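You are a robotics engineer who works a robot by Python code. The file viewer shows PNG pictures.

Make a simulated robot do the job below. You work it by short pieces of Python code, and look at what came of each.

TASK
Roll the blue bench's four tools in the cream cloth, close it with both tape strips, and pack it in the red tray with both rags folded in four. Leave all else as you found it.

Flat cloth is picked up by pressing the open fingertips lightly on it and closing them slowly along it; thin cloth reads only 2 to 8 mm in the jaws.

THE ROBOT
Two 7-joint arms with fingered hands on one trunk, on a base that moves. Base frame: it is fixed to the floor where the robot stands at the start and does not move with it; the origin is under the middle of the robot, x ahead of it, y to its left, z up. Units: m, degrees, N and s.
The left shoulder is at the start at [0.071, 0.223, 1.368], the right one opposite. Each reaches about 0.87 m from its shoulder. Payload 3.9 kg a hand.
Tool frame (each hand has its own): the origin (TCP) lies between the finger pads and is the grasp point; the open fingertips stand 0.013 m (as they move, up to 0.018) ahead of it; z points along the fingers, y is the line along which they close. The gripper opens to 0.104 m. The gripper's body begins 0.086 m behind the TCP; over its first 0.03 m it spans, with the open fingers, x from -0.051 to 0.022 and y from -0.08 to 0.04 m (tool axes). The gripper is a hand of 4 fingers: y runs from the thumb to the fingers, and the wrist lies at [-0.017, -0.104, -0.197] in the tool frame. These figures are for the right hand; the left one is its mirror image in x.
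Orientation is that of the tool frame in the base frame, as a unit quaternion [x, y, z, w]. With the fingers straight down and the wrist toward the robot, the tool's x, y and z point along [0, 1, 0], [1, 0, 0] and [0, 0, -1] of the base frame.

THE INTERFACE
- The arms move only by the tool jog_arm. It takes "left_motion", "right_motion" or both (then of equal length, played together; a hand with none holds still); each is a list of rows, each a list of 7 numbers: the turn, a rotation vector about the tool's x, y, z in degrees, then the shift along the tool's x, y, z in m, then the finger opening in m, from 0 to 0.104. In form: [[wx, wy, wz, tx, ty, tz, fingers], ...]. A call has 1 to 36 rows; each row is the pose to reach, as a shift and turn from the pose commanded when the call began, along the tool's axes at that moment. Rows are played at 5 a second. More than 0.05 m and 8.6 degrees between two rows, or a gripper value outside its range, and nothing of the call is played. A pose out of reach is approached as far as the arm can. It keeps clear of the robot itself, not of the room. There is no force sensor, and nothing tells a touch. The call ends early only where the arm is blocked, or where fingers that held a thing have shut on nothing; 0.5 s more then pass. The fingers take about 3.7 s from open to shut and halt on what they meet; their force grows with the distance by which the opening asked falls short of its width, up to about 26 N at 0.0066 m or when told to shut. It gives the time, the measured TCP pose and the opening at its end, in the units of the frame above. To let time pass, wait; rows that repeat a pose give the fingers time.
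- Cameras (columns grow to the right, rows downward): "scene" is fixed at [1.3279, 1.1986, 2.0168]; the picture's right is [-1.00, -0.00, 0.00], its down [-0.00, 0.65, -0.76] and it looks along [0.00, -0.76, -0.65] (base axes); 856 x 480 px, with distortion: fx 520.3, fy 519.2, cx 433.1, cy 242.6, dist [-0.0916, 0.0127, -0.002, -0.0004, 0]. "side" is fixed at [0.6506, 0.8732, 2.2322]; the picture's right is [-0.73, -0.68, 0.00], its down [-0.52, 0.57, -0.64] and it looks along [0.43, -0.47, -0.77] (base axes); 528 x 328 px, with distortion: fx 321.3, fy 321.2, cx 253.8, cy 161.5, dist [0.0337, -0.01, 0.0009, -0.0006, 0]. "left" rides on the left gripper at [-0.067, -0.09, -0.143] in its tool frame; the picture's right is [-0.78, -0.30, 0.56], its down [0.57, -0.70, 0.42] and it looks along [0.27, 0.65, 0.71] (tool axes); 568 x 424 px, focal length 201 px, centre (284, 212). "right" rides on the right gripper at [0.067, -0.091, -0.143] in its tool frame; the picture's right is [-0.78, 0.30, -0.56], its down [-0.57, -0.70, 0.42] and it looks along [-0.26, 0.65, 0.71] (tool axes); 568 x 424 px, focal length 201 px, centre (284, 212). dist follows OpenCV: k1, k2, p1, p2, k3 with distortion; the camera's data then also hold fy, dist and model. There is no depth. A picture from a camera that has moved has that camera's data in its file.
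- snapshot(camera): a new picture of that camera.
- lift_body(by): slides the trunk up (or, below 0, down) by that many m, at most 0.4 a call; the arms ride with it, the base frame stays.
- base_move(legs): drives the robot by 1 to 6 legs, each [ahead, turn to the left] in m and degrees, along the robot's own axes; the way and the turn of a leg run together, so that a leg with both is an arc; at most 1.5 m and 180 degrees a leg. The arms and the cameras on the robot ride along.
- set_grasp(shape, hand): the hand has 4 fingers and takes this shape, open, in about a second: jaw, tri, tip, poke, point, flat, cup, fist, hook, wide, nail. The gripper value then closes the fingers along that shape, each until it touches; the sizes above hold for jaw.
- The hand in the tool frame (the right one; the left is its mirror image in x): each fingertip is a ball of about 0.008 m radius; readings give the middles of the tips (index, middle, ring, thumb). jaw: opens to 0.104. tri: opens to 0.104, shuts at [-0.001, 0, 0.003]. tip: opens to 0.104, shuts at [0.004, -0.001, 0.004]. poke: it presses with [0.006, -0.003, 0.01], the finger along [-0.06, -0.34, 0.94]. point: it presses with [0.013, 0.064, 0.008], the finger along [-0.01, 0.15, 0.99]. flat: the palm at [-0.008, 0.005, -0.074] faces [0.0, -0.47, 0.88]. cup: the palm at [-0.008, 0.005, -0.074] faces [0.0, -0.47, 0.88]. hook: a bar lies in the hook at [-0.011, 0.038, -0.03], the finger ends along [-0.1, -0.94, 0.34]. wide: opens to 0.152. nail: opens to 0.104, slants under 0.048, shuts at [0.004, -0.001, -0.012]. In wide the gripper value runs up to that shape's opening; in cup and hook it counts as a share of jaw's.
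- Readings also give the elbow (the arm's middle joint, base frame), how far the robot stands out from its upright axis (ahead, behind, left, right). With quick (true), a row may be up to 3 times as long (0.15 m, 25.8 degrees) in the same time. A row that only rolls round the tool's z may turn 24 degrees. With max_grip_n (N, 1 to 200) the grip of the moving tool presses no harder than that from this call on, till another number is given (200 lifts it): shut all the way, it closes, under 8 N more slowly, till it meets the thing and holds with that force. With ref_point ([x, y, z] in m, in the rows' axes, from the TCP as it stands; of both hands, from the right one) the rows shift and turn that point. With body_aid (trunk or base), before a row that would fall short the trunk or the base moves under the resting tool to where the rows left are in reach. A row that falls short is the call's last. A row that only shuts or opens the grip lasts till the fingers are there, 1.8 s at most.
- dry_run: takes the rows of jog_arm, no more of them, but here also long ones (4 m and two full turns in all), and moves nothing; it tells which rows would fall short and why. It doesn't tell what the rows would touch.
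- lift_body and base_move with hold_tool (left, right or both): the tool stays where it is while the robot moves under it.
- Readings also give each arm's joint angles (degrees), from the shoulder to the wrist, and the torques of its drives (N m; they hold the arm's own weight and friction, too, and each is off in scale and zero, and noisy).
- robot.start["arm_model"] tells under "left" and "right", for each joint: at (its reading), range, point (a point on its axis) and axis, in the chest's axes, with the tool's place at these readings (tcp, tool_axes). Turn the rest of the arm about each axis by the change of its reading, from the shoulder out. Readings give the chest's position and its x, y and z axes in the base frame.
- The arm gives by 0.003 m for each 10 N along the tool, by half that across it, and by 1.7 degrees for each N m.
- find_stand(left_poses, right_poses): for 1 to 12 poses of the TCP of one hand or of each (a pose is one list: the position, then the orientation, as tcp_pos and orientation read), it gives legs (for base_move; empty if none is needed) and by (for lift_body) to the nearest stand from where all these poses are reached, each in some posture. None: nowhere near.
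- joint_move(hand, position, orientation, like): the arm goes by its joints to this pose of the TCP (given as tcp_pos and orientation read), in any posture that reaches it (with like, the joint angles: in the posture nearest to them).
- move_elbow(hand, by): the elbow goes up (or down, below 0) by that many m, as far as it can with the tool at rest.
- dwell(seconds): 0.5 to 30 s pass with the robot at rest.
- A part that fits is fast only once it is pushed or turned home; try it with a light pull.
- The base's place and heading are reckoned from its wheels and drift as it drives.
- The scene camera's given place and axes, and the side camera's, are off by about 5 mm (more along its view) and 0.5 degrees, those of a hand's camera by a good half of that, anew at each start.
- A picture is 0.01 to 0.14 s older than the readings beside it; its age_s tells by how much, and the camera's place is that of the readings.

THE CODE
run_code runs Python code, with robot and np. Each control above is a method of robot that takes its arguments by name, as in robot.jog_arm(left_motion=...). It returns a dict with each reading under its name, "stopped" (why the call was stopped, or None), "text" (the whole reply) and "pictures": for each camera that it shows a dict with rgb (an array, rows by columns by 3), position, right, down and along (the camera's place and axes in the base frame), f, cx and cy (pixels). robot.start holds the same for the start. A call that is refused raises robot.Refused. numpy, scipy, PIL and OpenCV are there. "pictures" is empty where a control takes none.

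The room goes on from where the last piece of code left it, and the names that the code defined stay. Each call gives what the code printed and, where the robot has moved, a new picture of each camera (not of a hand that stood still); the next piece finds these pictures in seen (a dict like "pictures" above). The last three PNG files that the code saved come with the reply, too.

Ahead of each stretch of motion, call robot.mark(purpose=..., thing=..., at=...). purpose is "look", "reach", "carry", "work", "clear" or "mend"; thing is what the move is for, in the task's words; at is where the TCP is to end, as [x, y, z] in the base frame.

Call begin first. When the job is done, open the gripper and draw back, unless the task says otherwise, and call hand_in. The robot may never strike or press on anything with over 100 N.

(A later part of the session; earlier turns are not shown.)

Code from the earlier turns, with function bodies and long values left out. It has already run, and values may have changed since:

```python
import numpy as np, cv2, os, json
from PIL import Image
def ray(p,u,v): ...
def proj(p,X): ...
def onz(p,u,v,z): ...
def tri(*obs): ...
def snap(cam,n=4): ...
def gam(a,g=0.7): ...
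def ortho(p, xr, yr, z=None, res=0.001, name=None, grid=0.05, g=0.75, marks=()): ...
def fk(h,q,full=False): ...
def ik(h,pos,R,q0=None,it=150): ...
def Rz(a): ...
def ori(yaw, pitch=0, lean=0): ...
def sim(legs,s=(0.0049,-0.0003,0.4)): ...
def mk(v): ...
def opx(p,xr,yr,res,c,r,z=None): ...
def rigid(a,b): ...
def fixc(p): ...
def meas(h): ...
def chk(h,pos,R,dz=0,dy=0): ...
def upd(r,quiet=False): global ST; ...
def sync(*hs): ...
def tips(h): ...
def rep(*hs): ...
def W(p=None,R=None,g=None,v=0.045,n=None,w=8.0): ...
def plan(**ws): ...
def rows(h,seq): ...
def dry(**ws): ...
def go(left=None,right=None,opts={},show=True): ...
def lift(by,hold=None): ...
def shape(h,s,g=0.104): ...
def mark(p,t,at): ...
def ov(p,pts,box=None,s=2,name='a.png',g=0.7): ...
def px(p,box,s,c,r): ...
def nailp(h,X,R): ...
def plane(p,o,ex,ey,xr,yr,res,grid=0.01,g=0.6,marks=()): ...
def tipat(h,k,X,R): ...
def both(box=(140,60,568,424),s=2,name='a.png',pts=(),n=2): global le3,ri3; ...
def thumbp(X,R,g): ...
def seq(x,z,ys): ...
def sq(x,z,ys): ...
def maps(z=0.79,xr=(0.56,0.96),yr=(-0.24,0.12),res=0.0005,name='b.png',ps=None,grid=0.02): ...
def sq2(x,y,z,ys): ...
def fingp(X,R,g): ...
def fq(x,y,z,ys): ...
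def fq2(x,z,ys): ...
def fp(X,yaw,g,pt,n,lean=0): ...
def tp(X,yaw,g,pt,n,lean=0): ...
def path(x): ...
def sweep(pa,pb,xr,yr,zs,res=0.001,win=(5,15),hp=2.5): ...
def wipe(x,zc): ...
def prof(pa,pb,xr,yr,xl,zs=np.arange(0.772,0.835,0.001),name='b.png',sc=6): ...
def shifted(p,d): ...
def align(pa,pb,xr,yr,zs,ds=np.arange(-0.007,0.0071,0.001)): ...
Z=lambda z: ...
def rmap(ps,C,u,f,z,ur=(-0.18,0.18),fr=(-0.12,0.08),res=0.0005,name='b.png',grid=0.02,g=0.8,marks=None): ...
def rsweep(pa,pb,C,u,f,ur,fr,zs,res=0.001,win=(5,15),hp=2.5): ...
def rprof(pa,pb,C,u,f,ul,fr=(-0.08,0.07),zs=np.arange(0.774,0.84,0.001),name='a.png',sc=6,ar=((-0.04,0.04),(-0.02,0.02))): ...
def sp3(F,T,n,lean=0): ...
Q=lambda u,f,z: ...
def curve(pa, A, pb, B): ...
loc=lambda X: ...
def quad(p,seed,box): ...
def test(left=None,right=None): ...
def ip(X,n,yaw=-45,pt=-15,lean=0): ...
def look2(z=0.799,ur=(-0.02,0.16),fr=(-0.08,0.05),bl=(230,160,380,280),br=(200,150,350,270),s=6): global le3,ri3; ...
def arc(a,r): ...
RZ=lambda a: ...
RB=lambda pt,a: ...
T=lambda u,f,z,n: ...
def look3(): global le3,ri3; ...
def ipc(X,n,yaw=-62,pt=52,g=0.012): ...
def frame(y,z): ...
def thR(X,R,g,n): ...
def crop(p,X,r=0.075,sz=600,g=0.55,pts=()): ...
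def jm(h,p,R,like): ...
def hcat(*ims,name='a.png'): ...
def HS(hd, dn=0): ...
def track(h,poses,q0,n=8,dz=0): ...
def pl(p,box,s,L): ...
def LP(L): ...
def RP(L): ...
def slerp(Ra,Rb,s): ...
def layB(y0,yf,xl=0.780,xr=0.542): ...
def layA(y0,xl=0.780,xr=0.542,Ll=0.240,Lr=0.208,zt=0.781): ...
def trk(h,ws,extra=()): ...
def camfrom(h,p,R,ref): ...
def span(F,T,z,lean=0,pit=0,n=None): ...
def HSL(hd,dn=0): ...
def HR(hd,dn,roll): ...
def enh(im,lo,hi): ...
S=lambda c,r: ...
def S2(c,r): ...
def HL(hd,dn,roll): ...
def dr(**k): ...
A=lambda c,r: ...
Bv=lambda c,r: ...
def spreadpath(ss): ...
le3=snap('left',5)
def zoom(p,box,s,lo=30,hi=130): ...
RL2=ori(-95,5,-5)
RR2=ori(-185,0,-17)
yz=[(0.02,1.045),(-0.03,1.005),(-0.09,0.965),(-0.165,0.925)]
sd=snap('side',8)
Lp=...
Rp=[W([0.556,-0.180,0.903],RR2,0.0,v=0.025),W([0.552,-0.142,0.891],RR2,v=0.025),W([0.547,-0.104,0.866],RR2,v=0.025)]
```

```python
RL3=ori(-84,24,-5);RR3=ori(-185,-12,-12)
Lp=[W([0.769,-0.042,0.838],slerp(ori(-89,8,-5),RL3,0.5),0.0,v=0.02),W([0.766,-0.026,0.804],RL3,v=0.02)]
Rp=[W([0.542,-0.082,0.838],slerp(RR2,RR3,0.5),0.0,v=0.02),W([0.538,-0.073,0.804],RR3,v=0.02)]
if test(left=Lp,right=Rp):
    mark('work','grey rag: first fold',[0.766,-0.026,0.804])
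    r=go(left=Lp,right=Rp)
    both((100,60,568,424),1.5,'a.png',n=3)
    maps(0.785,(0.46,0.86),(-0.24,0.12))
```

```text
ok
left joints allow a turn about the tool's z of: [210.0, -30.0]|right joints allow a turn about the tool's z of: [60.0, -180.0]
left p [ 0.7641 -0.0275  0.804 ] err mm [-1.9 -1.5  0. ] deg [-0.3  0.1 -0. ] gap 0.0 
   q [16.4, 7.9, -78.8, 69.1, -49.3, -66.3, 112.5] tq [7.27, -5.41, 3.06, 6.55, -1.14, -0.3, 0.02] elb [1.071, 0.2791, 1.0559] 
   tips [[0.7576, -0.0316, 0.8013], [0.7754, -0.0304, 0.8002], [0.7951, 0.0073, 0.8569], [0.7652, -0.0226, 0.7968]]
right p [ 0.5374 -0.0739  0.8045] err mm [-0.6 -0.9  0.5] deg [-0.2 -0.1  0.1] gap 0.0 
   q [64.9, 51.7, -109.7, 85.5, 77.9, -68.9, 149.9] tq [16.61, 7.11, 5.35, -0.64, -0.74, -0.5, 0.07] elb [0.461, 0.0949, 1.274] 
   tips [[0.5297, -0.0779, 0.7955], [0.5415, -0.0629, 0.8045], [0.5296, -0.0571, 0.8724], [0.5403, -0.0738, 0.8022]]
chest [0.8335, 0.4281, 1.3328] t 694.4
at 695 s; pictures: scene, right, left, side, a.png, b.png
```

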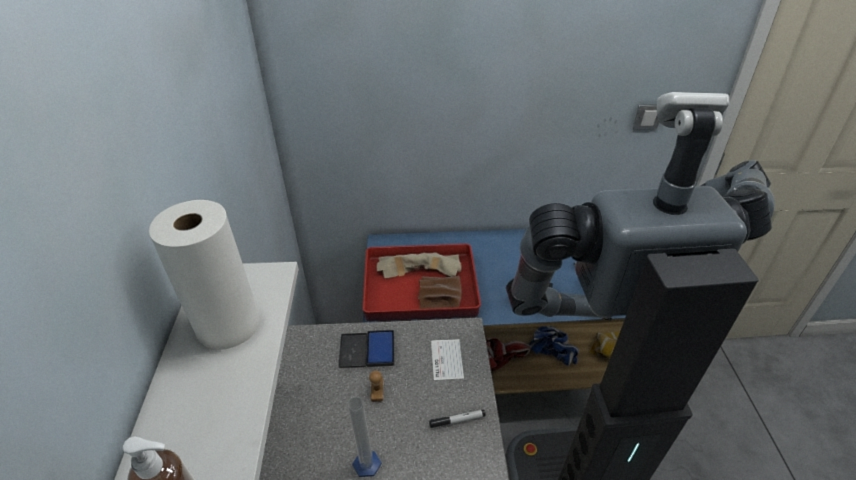

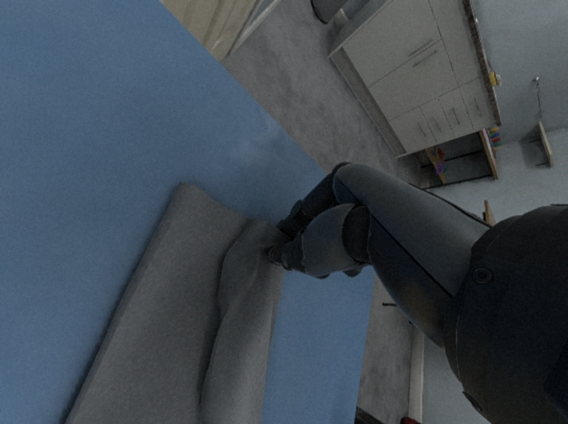

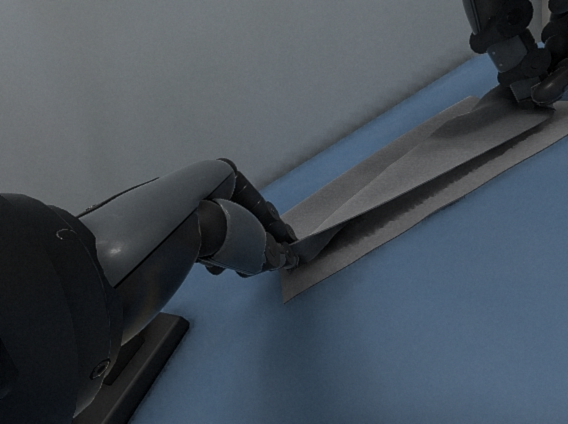

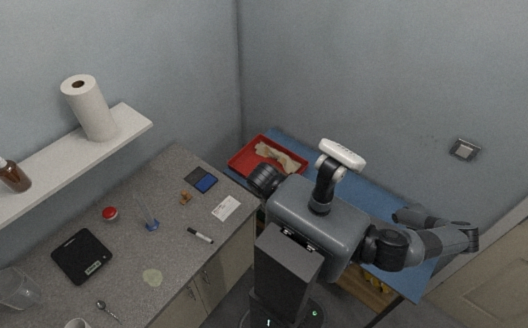

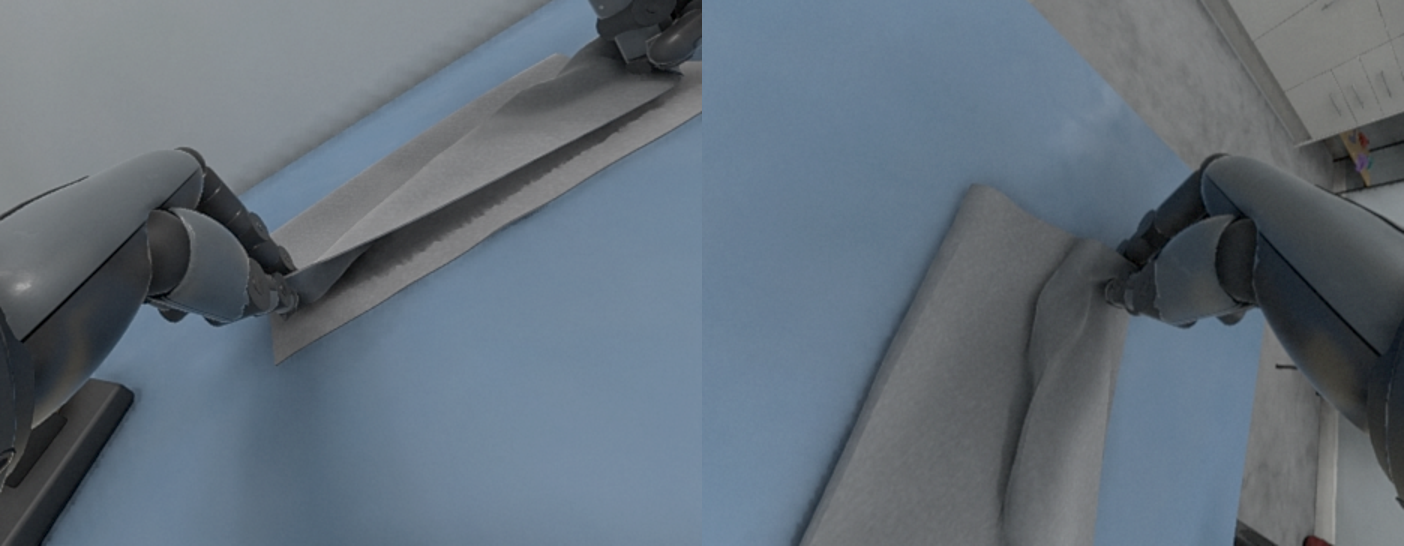

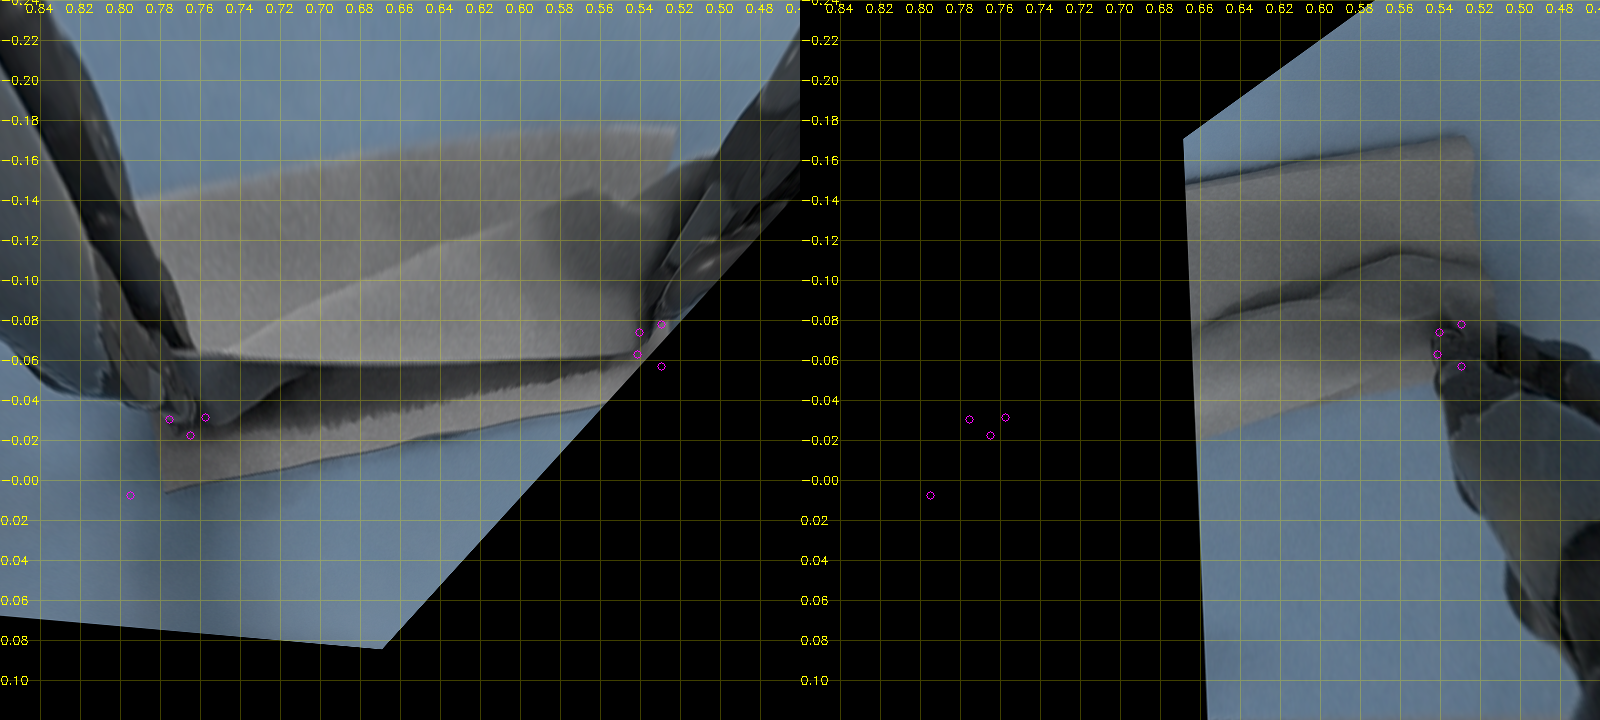

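```python
Lp=[W(None,None,0.024,n=2),W(n=2),W([0.792,-0.014,0.812],RL3,0.026,v=0.015),W([0.81,-0.02,0.85],ori(-95,15,-3),0.035,v=0.03),W([0.80,-0.05,0.89],ori(-125,5,0),0.05)]
Rp=[W(None,None,0.024,n=2),W(n=2),W([0.522,-0.069,0.825],RR3,0.028,v=0.015),W([0.50,-0.07,0.87],ori(-175,-5,-12),0.035,v=0.03),W([0.47,-0.08,0.94],ori(-145,0,-8),0.05)]
if test(left=Lp,right=Rp):
    mark('clear','grey rag',[0.80,-0.05,0.89])
    r=go(left=Lp,right=Rp)
    both((100,60,568,424),1.5,'a.png',n=3)
    maps(0.784,(0.46,0.86),(-0.24,0.12))
```

```text
ok
left joints allow a turn about the tool's z of: [50.0, -90.0]|right joints allow a turn about the tool's z of: [70.0, -80.0]
left p [ 0.7985 -0.0508  0.8901] err mm [-1.5 -0.8  0.1] deg [-0.2  0.   0.2] gap 0.049 
   q [36.2, 34.3, -78.5, 103.2, 6.4, -48.5, 58.2] tq [10.84, -0.41, 6.84, 5.19, -0.99, 0.38, 0.01] elb [1.189, 0.1901, 1.14] 
   tips [[0.7719, -0.072, 0.889], [0.7881, -0.0833, 0.8886], [0.8303, -0.0588, 0.9434], [0.8169, -0.0242, 0.8844]]
right p [ 0.4698 -0.0803  0.9411] err mm [-0.2 -0.3  1.1] deg [-0.5  0.1  0.3] gap 0.0482 
   q [79.3, 77.9, -122.6, 116.8, 41.4, -69.3, 133.1] tq [12.7, 4.54, 5.78, -0.61, -0.78, -0.52, 0.05] elb [0.3861, 0.1577, 1.379] 
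   tips [[0.4485, -0.1071, 0.9356], [0.4365, -0.0895, 0.9388], [0.4628, -0.0578, 0.999], [0.4966, -0.0611, 0.9382]]
chest [0.8339, 0.4284, 1.3358] t 698.5
at 699 s; pictures: scene, right, left, side, a.png, b.png
```

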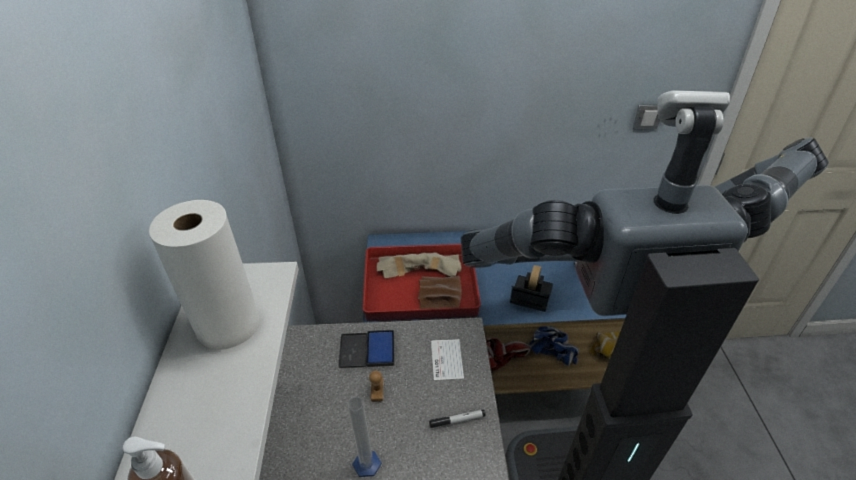

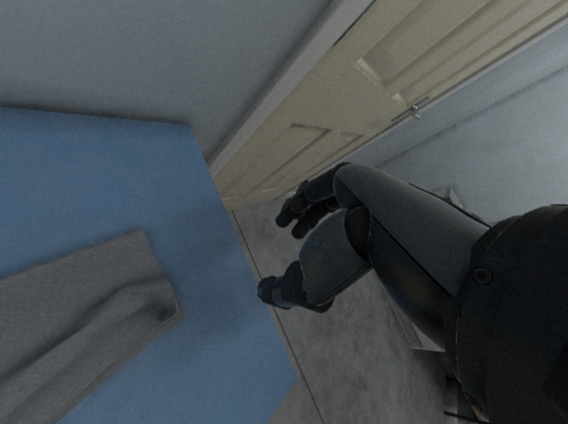

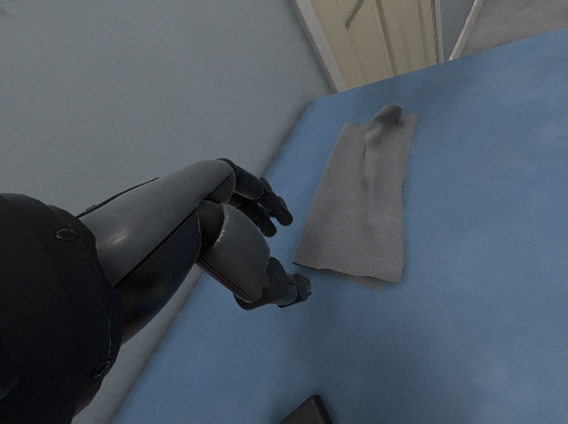

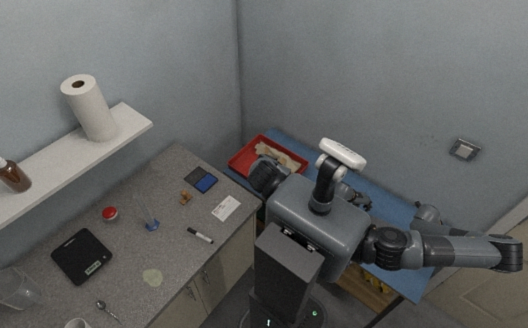

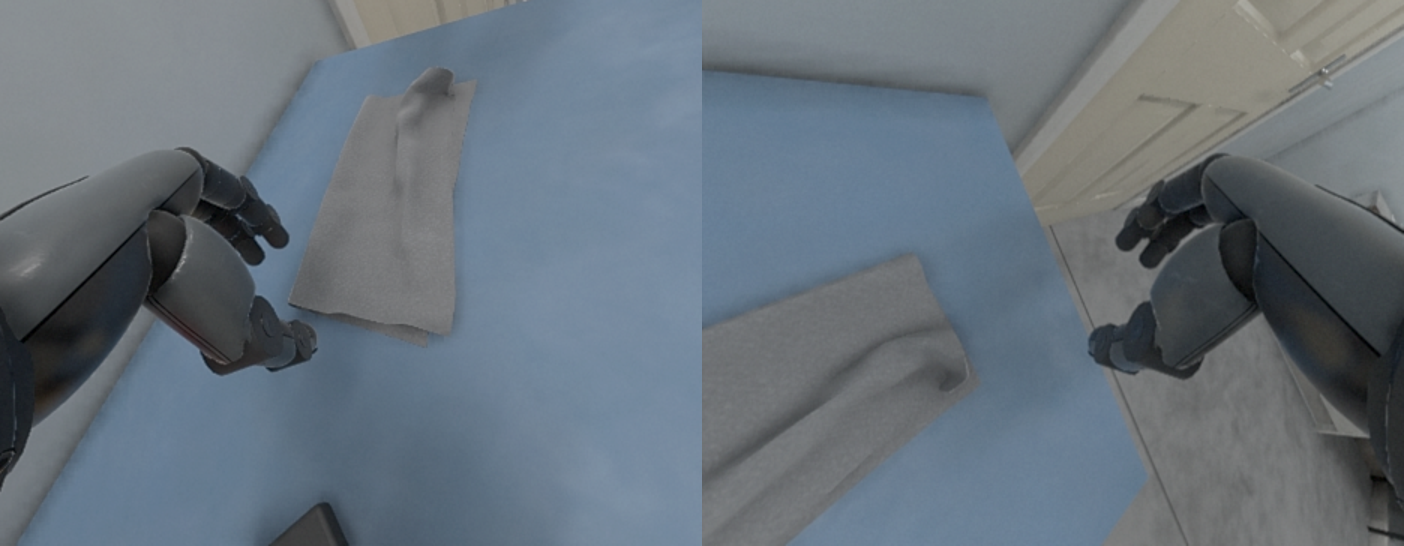

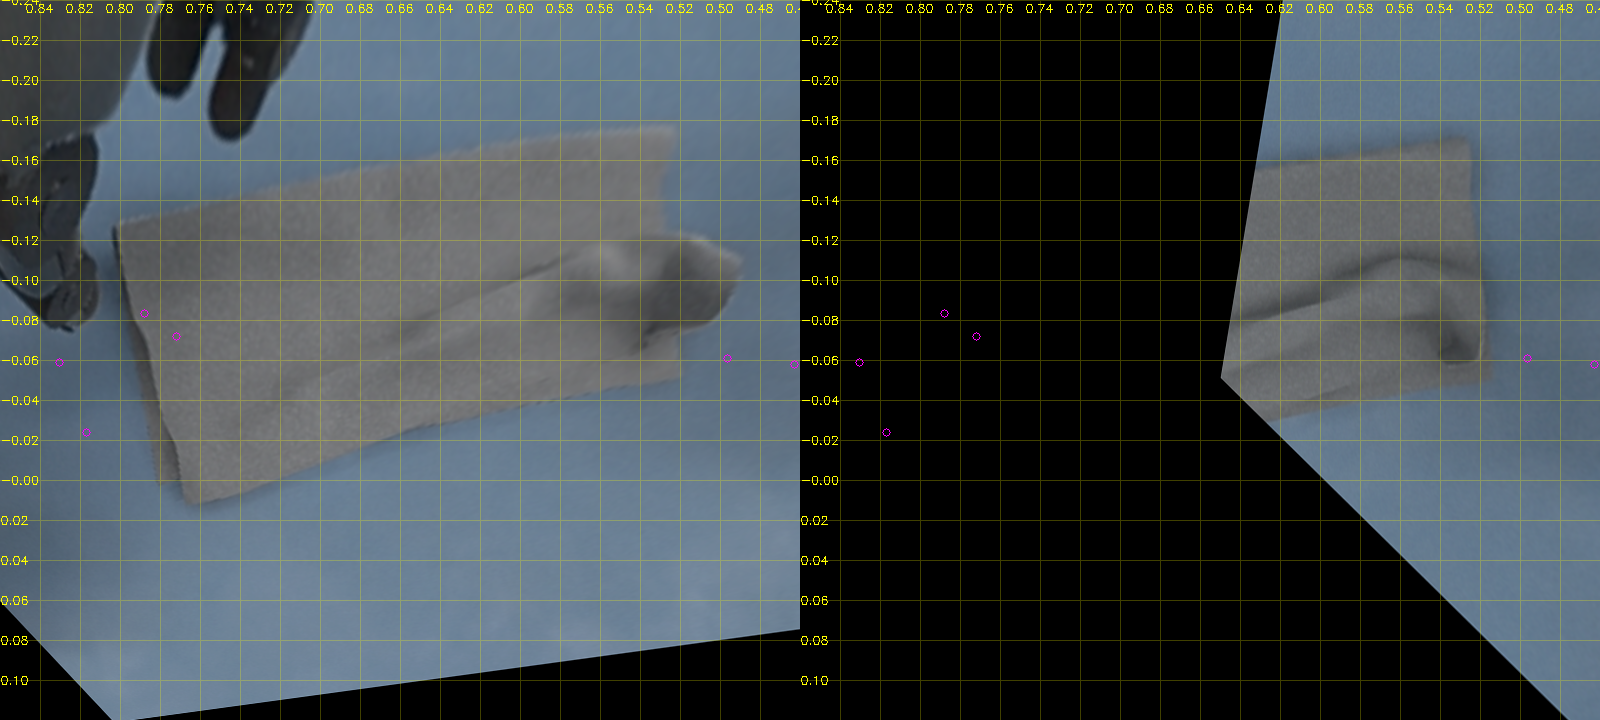

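```python
RG=ori(-168,0,0)
PG=np.array([0.7505,-0.0665,0.7895])
Lp=[W(PG+Z(0.05),RG,0.04),W(PG+Z(0.012),RG,0.04,v=0.02)]
carry=[W(PG,RG),W([0.72,-0.085,0.90],RG),W([0.72,-0.11,1.03],ori(-160,0,0)),W([0.81,-0.135,1.09],ori(-140,3,0)),W([1.0,-0.165,1.10],ori(-110,5,0)),W([1.2,-0.13,1.115],ori(-90,5,0)),W([1.36,-0.03,1.10],ori(-90,5,0))]
print(dr(left=Lp+carry[:3]))
trk('left',Lp+carry,[W([1.44,0.09,1.02],ori(-90,0,0)),W([1.44,-0.05,0.91],ori(-90,0,0)),W([1.44,0.05,0.80],ori(-90,3,0))])
sc=snap('scene',6)
Image.fromarray(ortho(sc,(1.12,1.60),(-0.24,0.16),z=0.785,res=0.0005,grid=0.02,marks=[])).save('b.png')
```

```text
every row is in reach
([36.0, 34.0, -78.0, 103.0, 6.0, -49.0, 58.0], np.float64(0.0), 49, [1.19, 0.19, 1.14])
([73.0, 22.0, -110.0, 82.0, 74.0, -13.0, 4.0], np.float64(0.0), 13, [1.09, 0.08, 1.26])
([70.0, 17.0, -113.0, 74.0, 82.0, -10.0, -4.0], np.float64(0.0), 10, [1.07, 0.08, 1.24])
([69.0, 15.0, -112.0, 71.0, 87.0, -10.0, -9.0], np.float64(0.0), 10, [1.07, 0.09, 1.23])
([81.0, 21.0, -108.0, 84.0, 84.0, -17.0, 2.0], np.float64(0.0), 11, [1.08, 0.06, 1.3])
([93.0, 31.0, -102.0, 96.0, 84.0, -25.0, 16.0], np.float64(0.0), 17, [1.1, 0.06, 1.38])
([93.0, 50.0, -102.0, 110.0, 62.0, -29.0, 46.0], np.float64(0.0), 24, [1.19, 0.1, 1.4])
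([85.0, 75.0, -100.0, 119.0, 46.0, -36.0, 67.0], np.float64(0.0), 30, [1.29, 0.18, 1.4])
([83.0, 100.0, -103.0, 123.0, 49.0, -33.0, 65.0], np.float64(0.0), 33, [1.33, 0.3, 1.42])
([79.0, 121.0, -107.0, 121.0, 81.0, -20.0, 20.0], np.float64(0.0), 20, [1.33, 0.41, 1.44])
([84.0, 128.0, -122.0, 111.0, 118.0, -19.0, -28.0], np.float64(0.0), 17, [1.32, 0.44, 1.43])
([64.0, 87.0, -110.0, 76.0, 157.0, -13.0, -51.0], np.float64(0.0), 11, [1.33, 0.26, 1.36])
([9.0, 81.0, -54.0, 71.0, 161.0, -12.0, -77.0], np.float64(0.0), 11, [1.34, 0.34, 1.27])
at 699 s; pictures: scene, side, b.png
```

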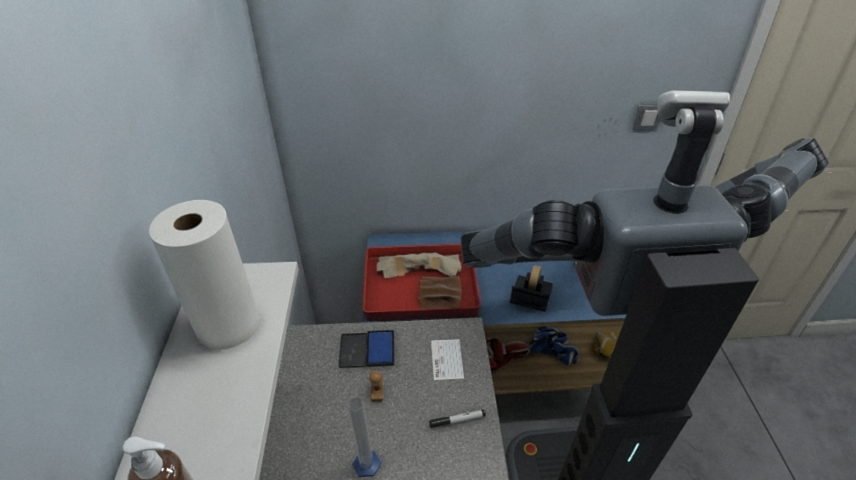

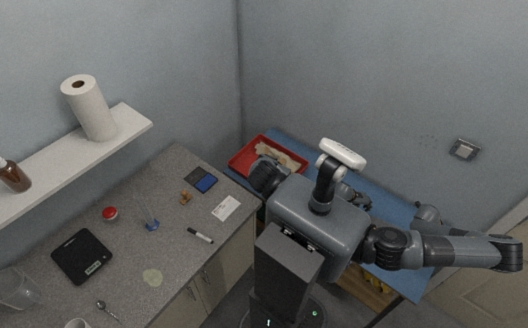

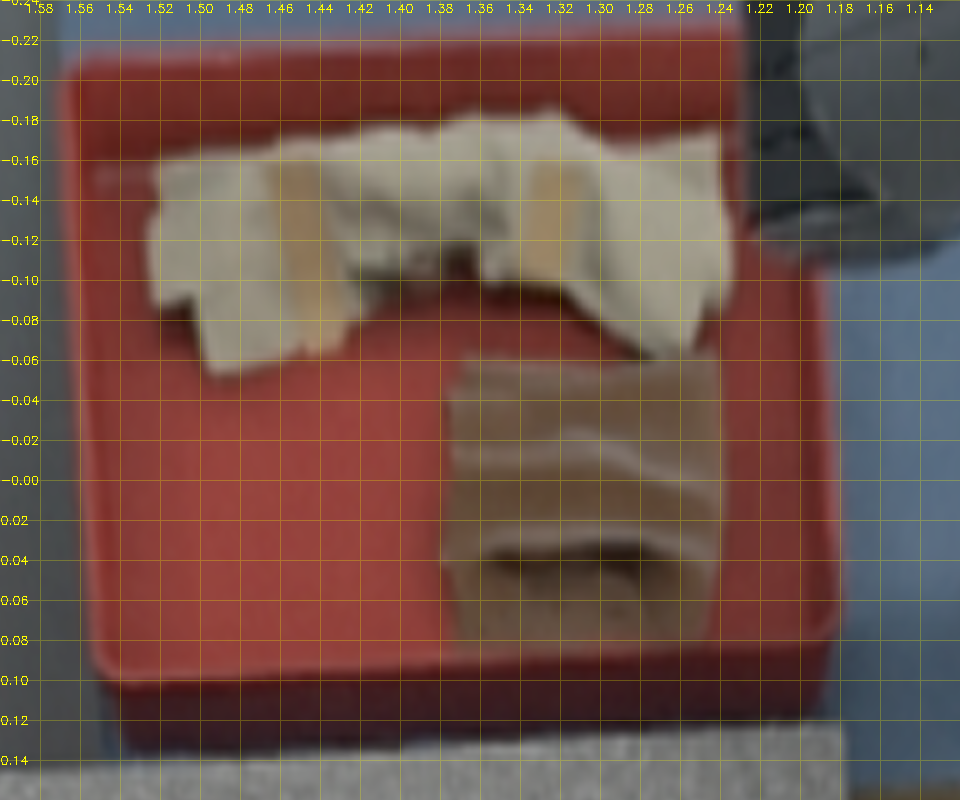

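```python
mark('reach','grey rag, end of the folded strip',list(PG))
r=go(left=[W(PG+Z(0.045),RG,0.04),W(PG+Z(0.015),RG,0.04,v=0.02)])
both((100,60,568,424),1.5,'a.png',n=3)
maps(0.784,(0.62,0.86),(-0.18,0.06),ps=(le3,),res=0.0003)
```

```text
left joints allow a turn about the tool's z of: [0.0, 0.0]
left p [ 0.7487 -0.0682  0.8047] err mm [-1.8 -1.7  0.2] deg [-0.4  0.3  0. ] gap 0.04 
   q [71.3, 16.8, -113.2, 74.6, 80.6, -9.5, -1.7] tq [15.1, 1.47, 6.82, 0.15, -0.51, 0.72, 0.01] elb [1.0731, 0.0811, 1.239] 
   tips [[0.7194, -0.0653, 0.8008], [0.7236, -0.0849, 0.8011], [0.762, -0.0965, 0.8589], [0.7765, -0.0622, 0.801]]
chest [0.8341, 0.428, 1.3338] t 700.6
at 701 s; pictures: scene, left, side, a.png, b.png
```

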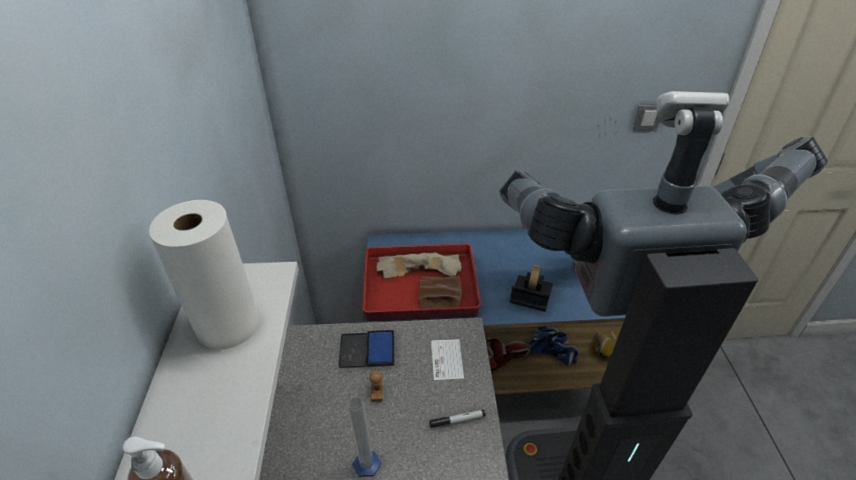

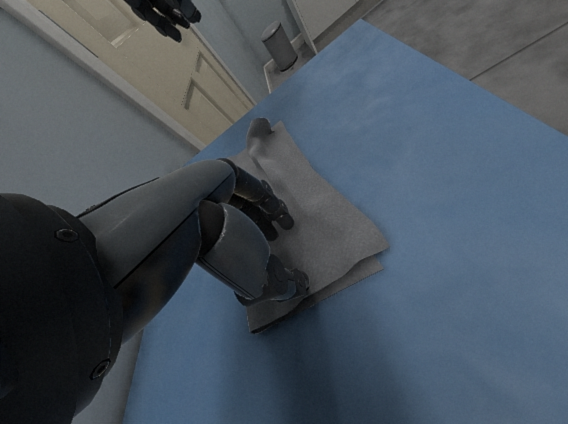

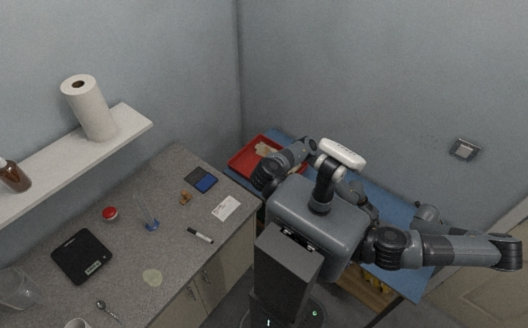

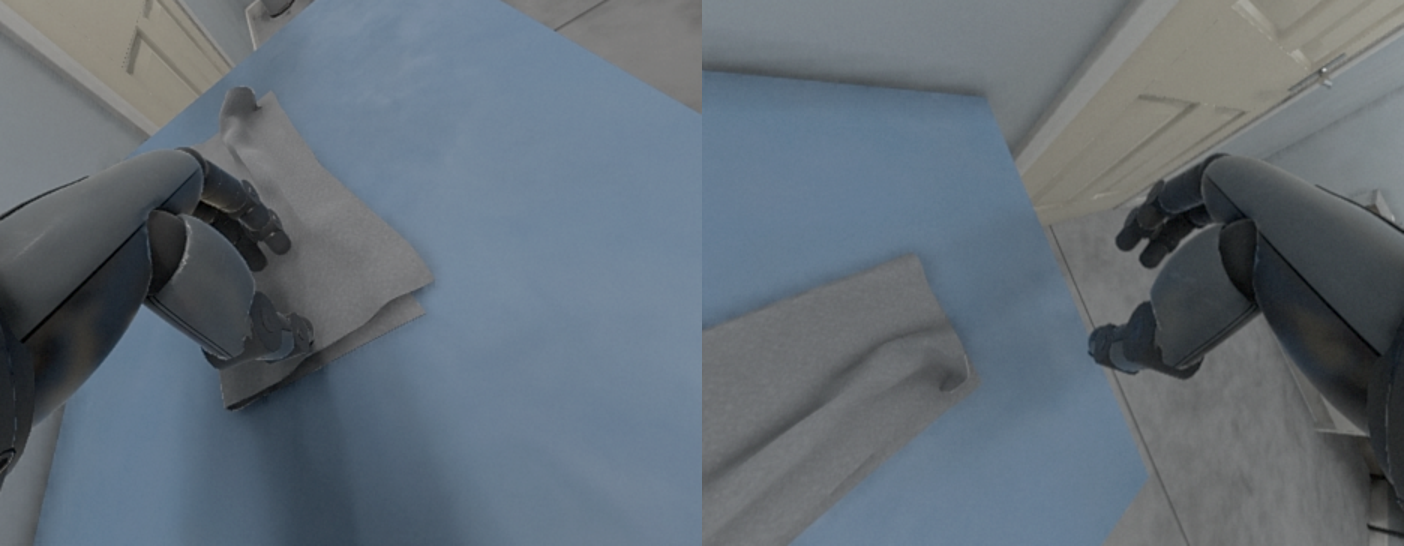

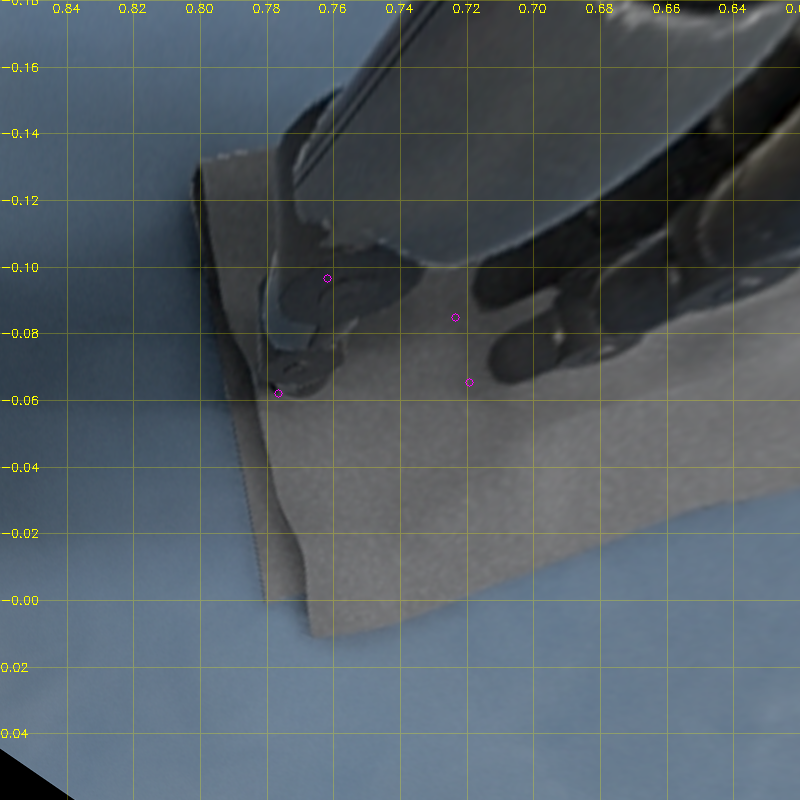

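```python
PG=np.array([0.7515,-0.0655,0.7895])
r=go(left=[W(PG,RG,0.04,v=0.008),W(n=1),W(None,None,0.012,n=7),W(None,None,0.0,n=1),W(n=2)],opts=dict(max_grip_n=20))
both((100,60,568,424),1.5,'a.png',n=3)
```

```text
left joints allow a turn about the tool's z of: [0.0, 0.0]
left p [ 0.749  -0.0676  0.7923] err mm [-2.5 -2.1  2.8] deg [-0.5  0.3  0. ] gap 0.0097 
   q [68.0, 16.2, -110.2, 72.0, 82.4, -11.3, -7.2] tq [12.76, 1.94, 5.26, 0.43, -0.34, 0.15, -0.03] elb [1.0741, 0.087, 1.2231] 
   tips [[0.7366, -0.0627, 0.7894], [0.7437, -0.0804, 0.7905], [0.7597, -0.0951, 0.8568], [0.7521, -0.0653, 0.7921]]
chest [0.8339, 0.4291, 1.3326] t 704.5
at 705 s; pictures: scene, left, side, a.png
```

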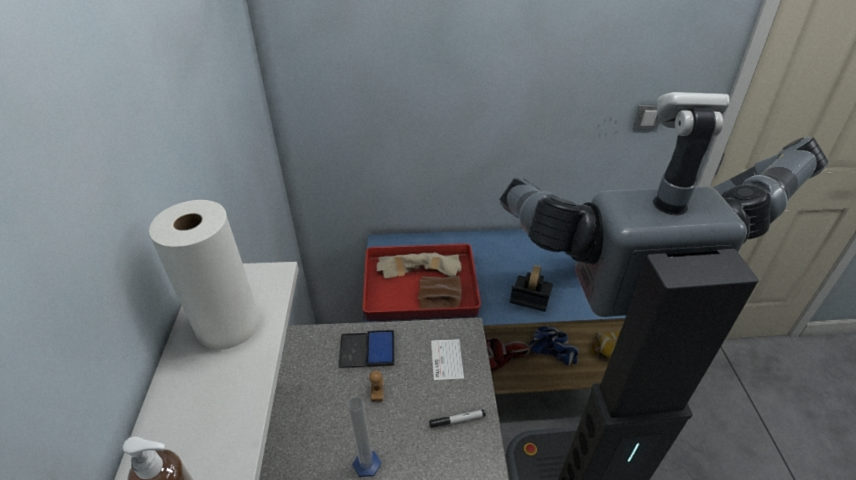

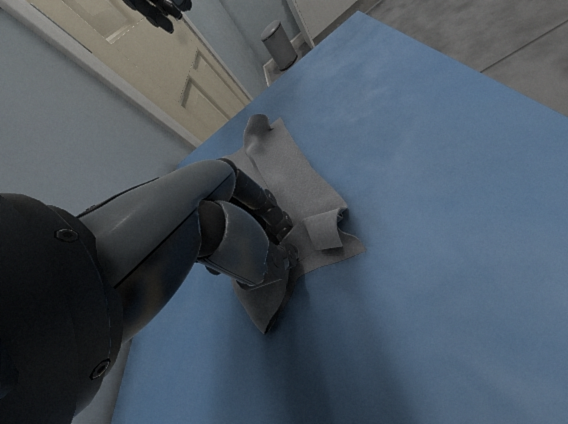

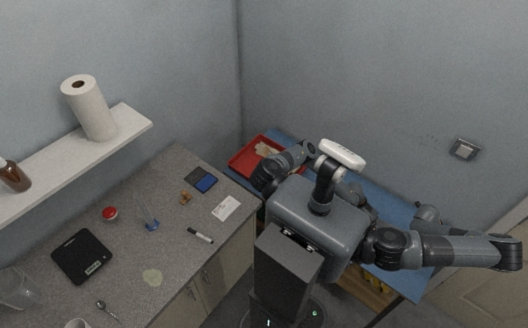

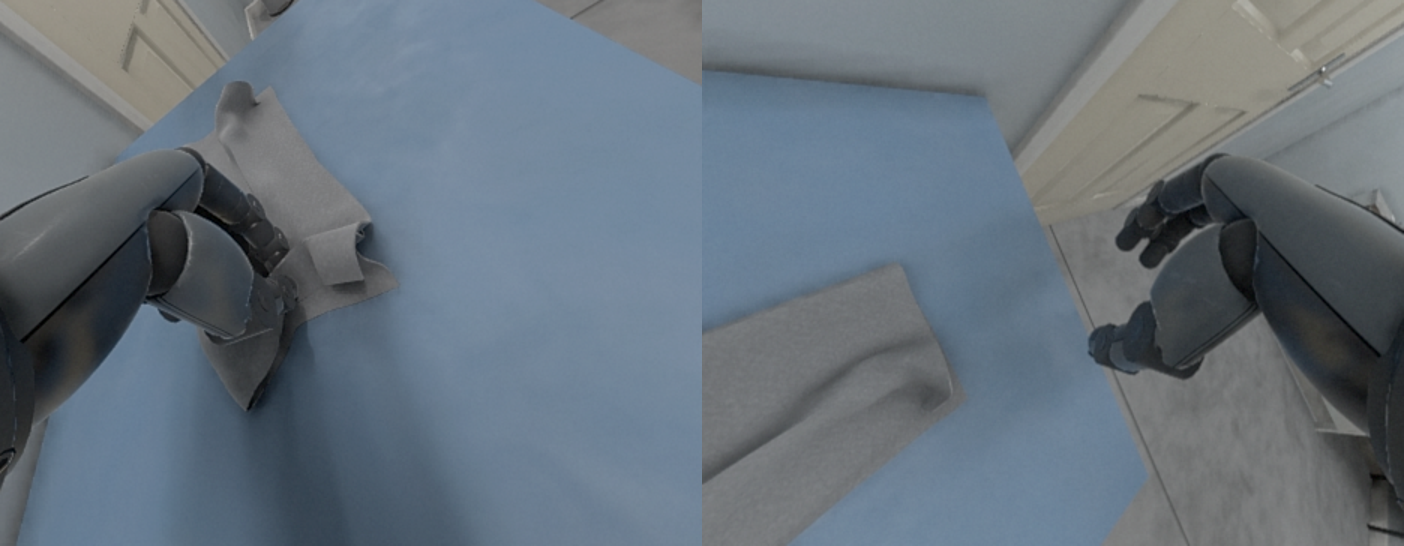

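```python
mark('carry','grey rag to the red tray',[0.76,-0.12,1.06])
Lp=[W(PG+np.array([-0.003,0,0.02]),RG,0.0,v=0.012),W([0.725,-0.08,0.90],RG,v=0.03),W([0.72,-0.10,1.0],ori(-162,0,0),v=0.035),W([0.76,-0.125,1.06],ori(-150,2,0),v=0.03)]
if test(left=Lp):
    r=go(left=Lp)
    both((0,0,568,424),1.3,'a.png',n=3)
```

```text
ok
left joints allow a turn about the tool's z of: [0.0, -170.0]
left p [ 0.7595 -0.125   1.0608] err mm [-0.5  0.   0.8] deg [-0.3  0.2  0.1] gap 0.0094 
   q [88.1, 40.8, -96.3, 103.6, 68.4, -30.3, 31.7] tq [15.88, 3.68, 9.04, -0.61, -0.74, 0.68, 0.01] elb [1.1579, 0.0771, 1.3679] 
   tips [[0.7461, -0.1242, 1.0583], [0.7584, -0.1388, 1.0592], [0.7802, -0.147, 1.1249], [0.7626, -0.122, 1.0603]]
chest [0.8339, 0.428, 1.3345] t 707.5
at 708 s; pictures: scene, left, side, a.png
```

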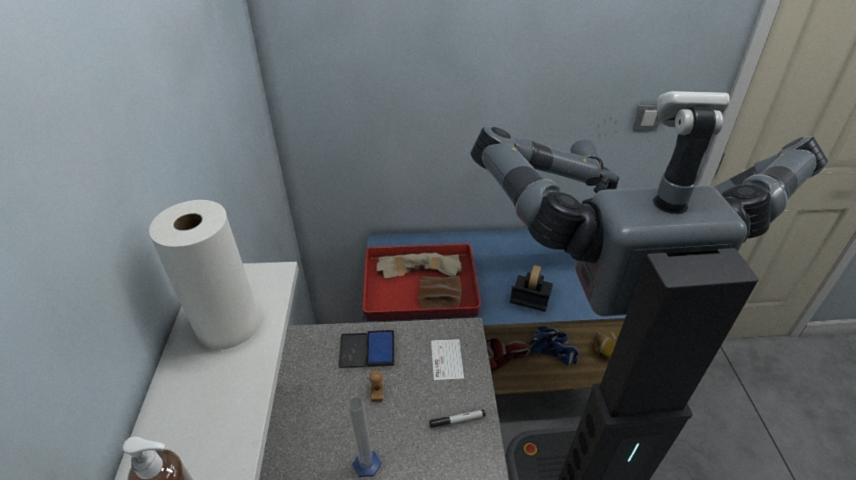

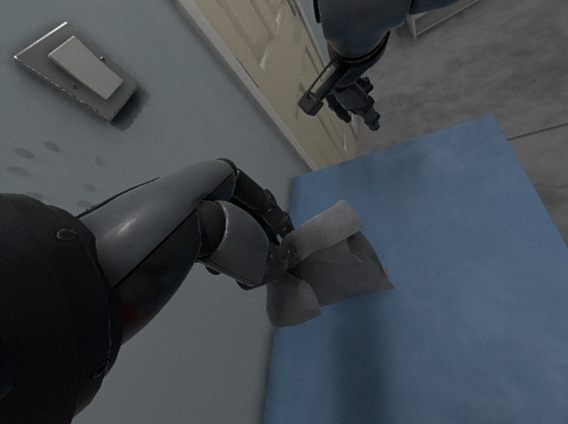

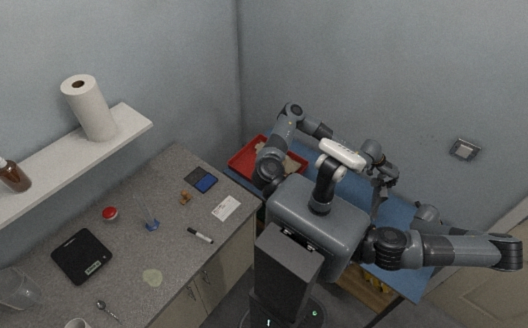

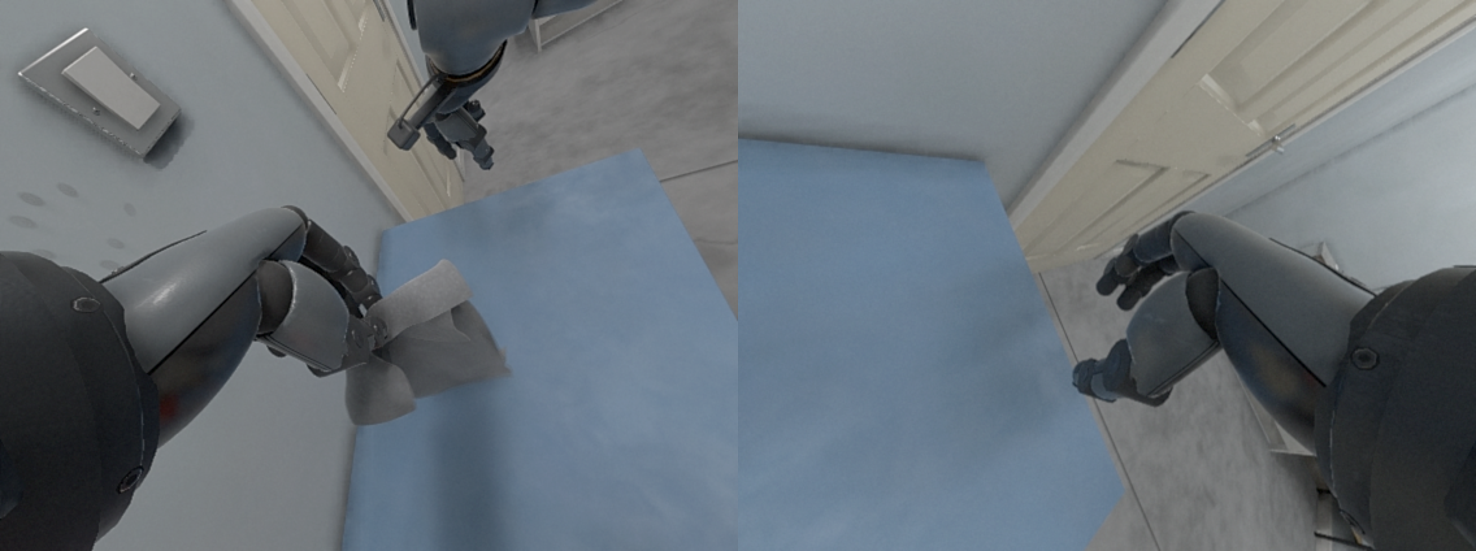

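```python
RTY=ori(-87,3,0)
carry=[W([0.85,-0.145,1.09],ori(-132,3,0),0.0),W([1.0,-0.165,1.10],ori(-110,5,0)),W([1.2,-0.13,1.10],ori(-92,5,0)),W([1.36,-0.03,1.09],RTY),W([1.435,0.06,1.05],RTY)]
print(dr(left=carry))
lay=[W([1.435,0.075,1.0],RTY),W([1.44,-0.06,0.90],RTY),W([1.435,0.04,0.80],RTY)]
print(dr(left=carry+lay))
trk('left',carry+lay)
```

```text
every row is in reach
every row is in reach
([88.0, 41.0, -96.0, 104.0, 68.0, -30.0, 32.0], np.float64(0.0), 30, [1.16, 0.08, 1.37])
([85.0, 56.0, -94.0, 113.0, 57.0, -36.0, 50.0], np.float64(0.0), 31, [1.22, 0.11, 1.38])
([79.0, 75.0, -93.0, 119.0, 47.0, -39.0, 63.0], np.float64(0.0), 37, [1.29, 0.18, 1.38])
([73.0, 99.0, -95.0, 122.0, 48.0, -32.0, 63.0], np.float64(0.0), 32, [1.34, 0.3, 1.41])
([70.0, 120.0, -100.0, 121.0, 75.0, -20.0, 30.0], np.float64(0.0), 20, [1.33, 0.4, 1.44])
([74.0, 127.0, -110.0, 115.0, 112.0, -16.0, -16.0], np.float64(0.0), 14, [1.32, 0.44, 1.44])
([76.0, 123.0, -120.0, 112.0, 119.0, -9.0, -24.0], np.float64(0.0), 9, [1.33, 0.42, 1.43])
([55.0, 87.0, -99.0, 78.0, 145.0, -7.0, -40.0], np.float64(0.0), 5, [1.34, 0.27, 1.35])
([10.0, 81.0, -56.0, 75.0, 150.0, -7.0, -62.0], np.float64(0.0), 6, [1.34, 0.34, 1.27])
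at 708 s; pictures: scene, side
```

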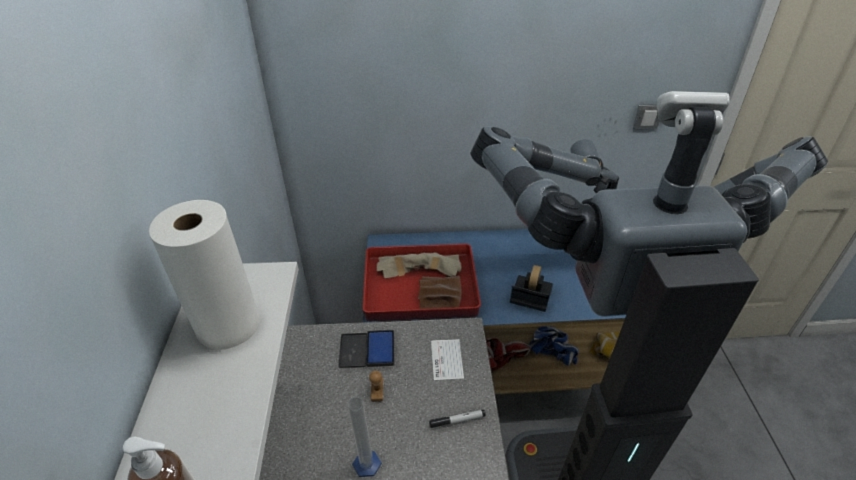

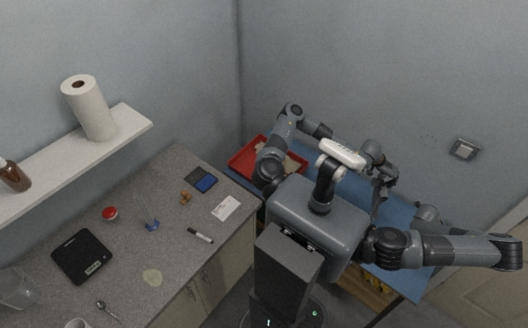

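```python
sc=snap('scene',2);sd=snap('side',2)
def tr2(a,b):
    try: return tri([(sc,)+a,(sd,)+b])
    except Exception as e: return tri((sc,)+a,(sd,)+b)
print(tr2((298,263),(152,124)));print(tr2((357,402),(137,196)));print(tr2((188,220),(78,86)))
```

```text
(array([1.5926, 0.4587, 1.3268]), [0.0011, 0.0011])
(array([1.4696, 0.6663, 1.1632]), [0.0023, 0.0023])
(array([1.6805, 0.6219, 1.5604]), [0.0028, 0.0028])
at 708 s; pictures: none, as the robot has not moved
```

```python
mark('carry','grey rag to the red tray',[1.435,0.06,1.05])
r=go(left=carry+[W(n=2)])
le3=snap('left',3);sc=snap('scene',4);sd=snap('side',4)
Image.fromarray(np.hstack([zoom(sc,(330,170,500,330),5,20,170),zoom(sd,(210,100,310,200),8,20,170)])).save('a.png')
Image.fromarray(ov(le3,(),(100,100,500,424),2.5,None)).save('b.png')
```

```text
left joints allow a turn about the tool's z of: [0.0, 0.0]
left p [1.4337 0.0601 1.0477] err mm [-1.3  0.1 -2.3] deg [-0.2 -0.2  0.1] gap 0.0094 
   q [72.5, 127.2, -109.7, 114.9, 111.9, -14.6, -15.0] tq [3.89, 4.25, 8.03, -1.31, -0.63, 0.64, 0.06] elb [1.3177, 0.4352, 1.4419] 
   tips [[1.4269, 0.0485, 1.0454], [1.4455, 0.0528, 1.0463], [1.4627, 0.0696, 1.1117], [1.4325, 0.0642, 1.0472]]
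chest [0.8337, 0.4278, 1.3336] t 713.2
at 715 s; pictures: scene, left, side, a.png, b.png
```

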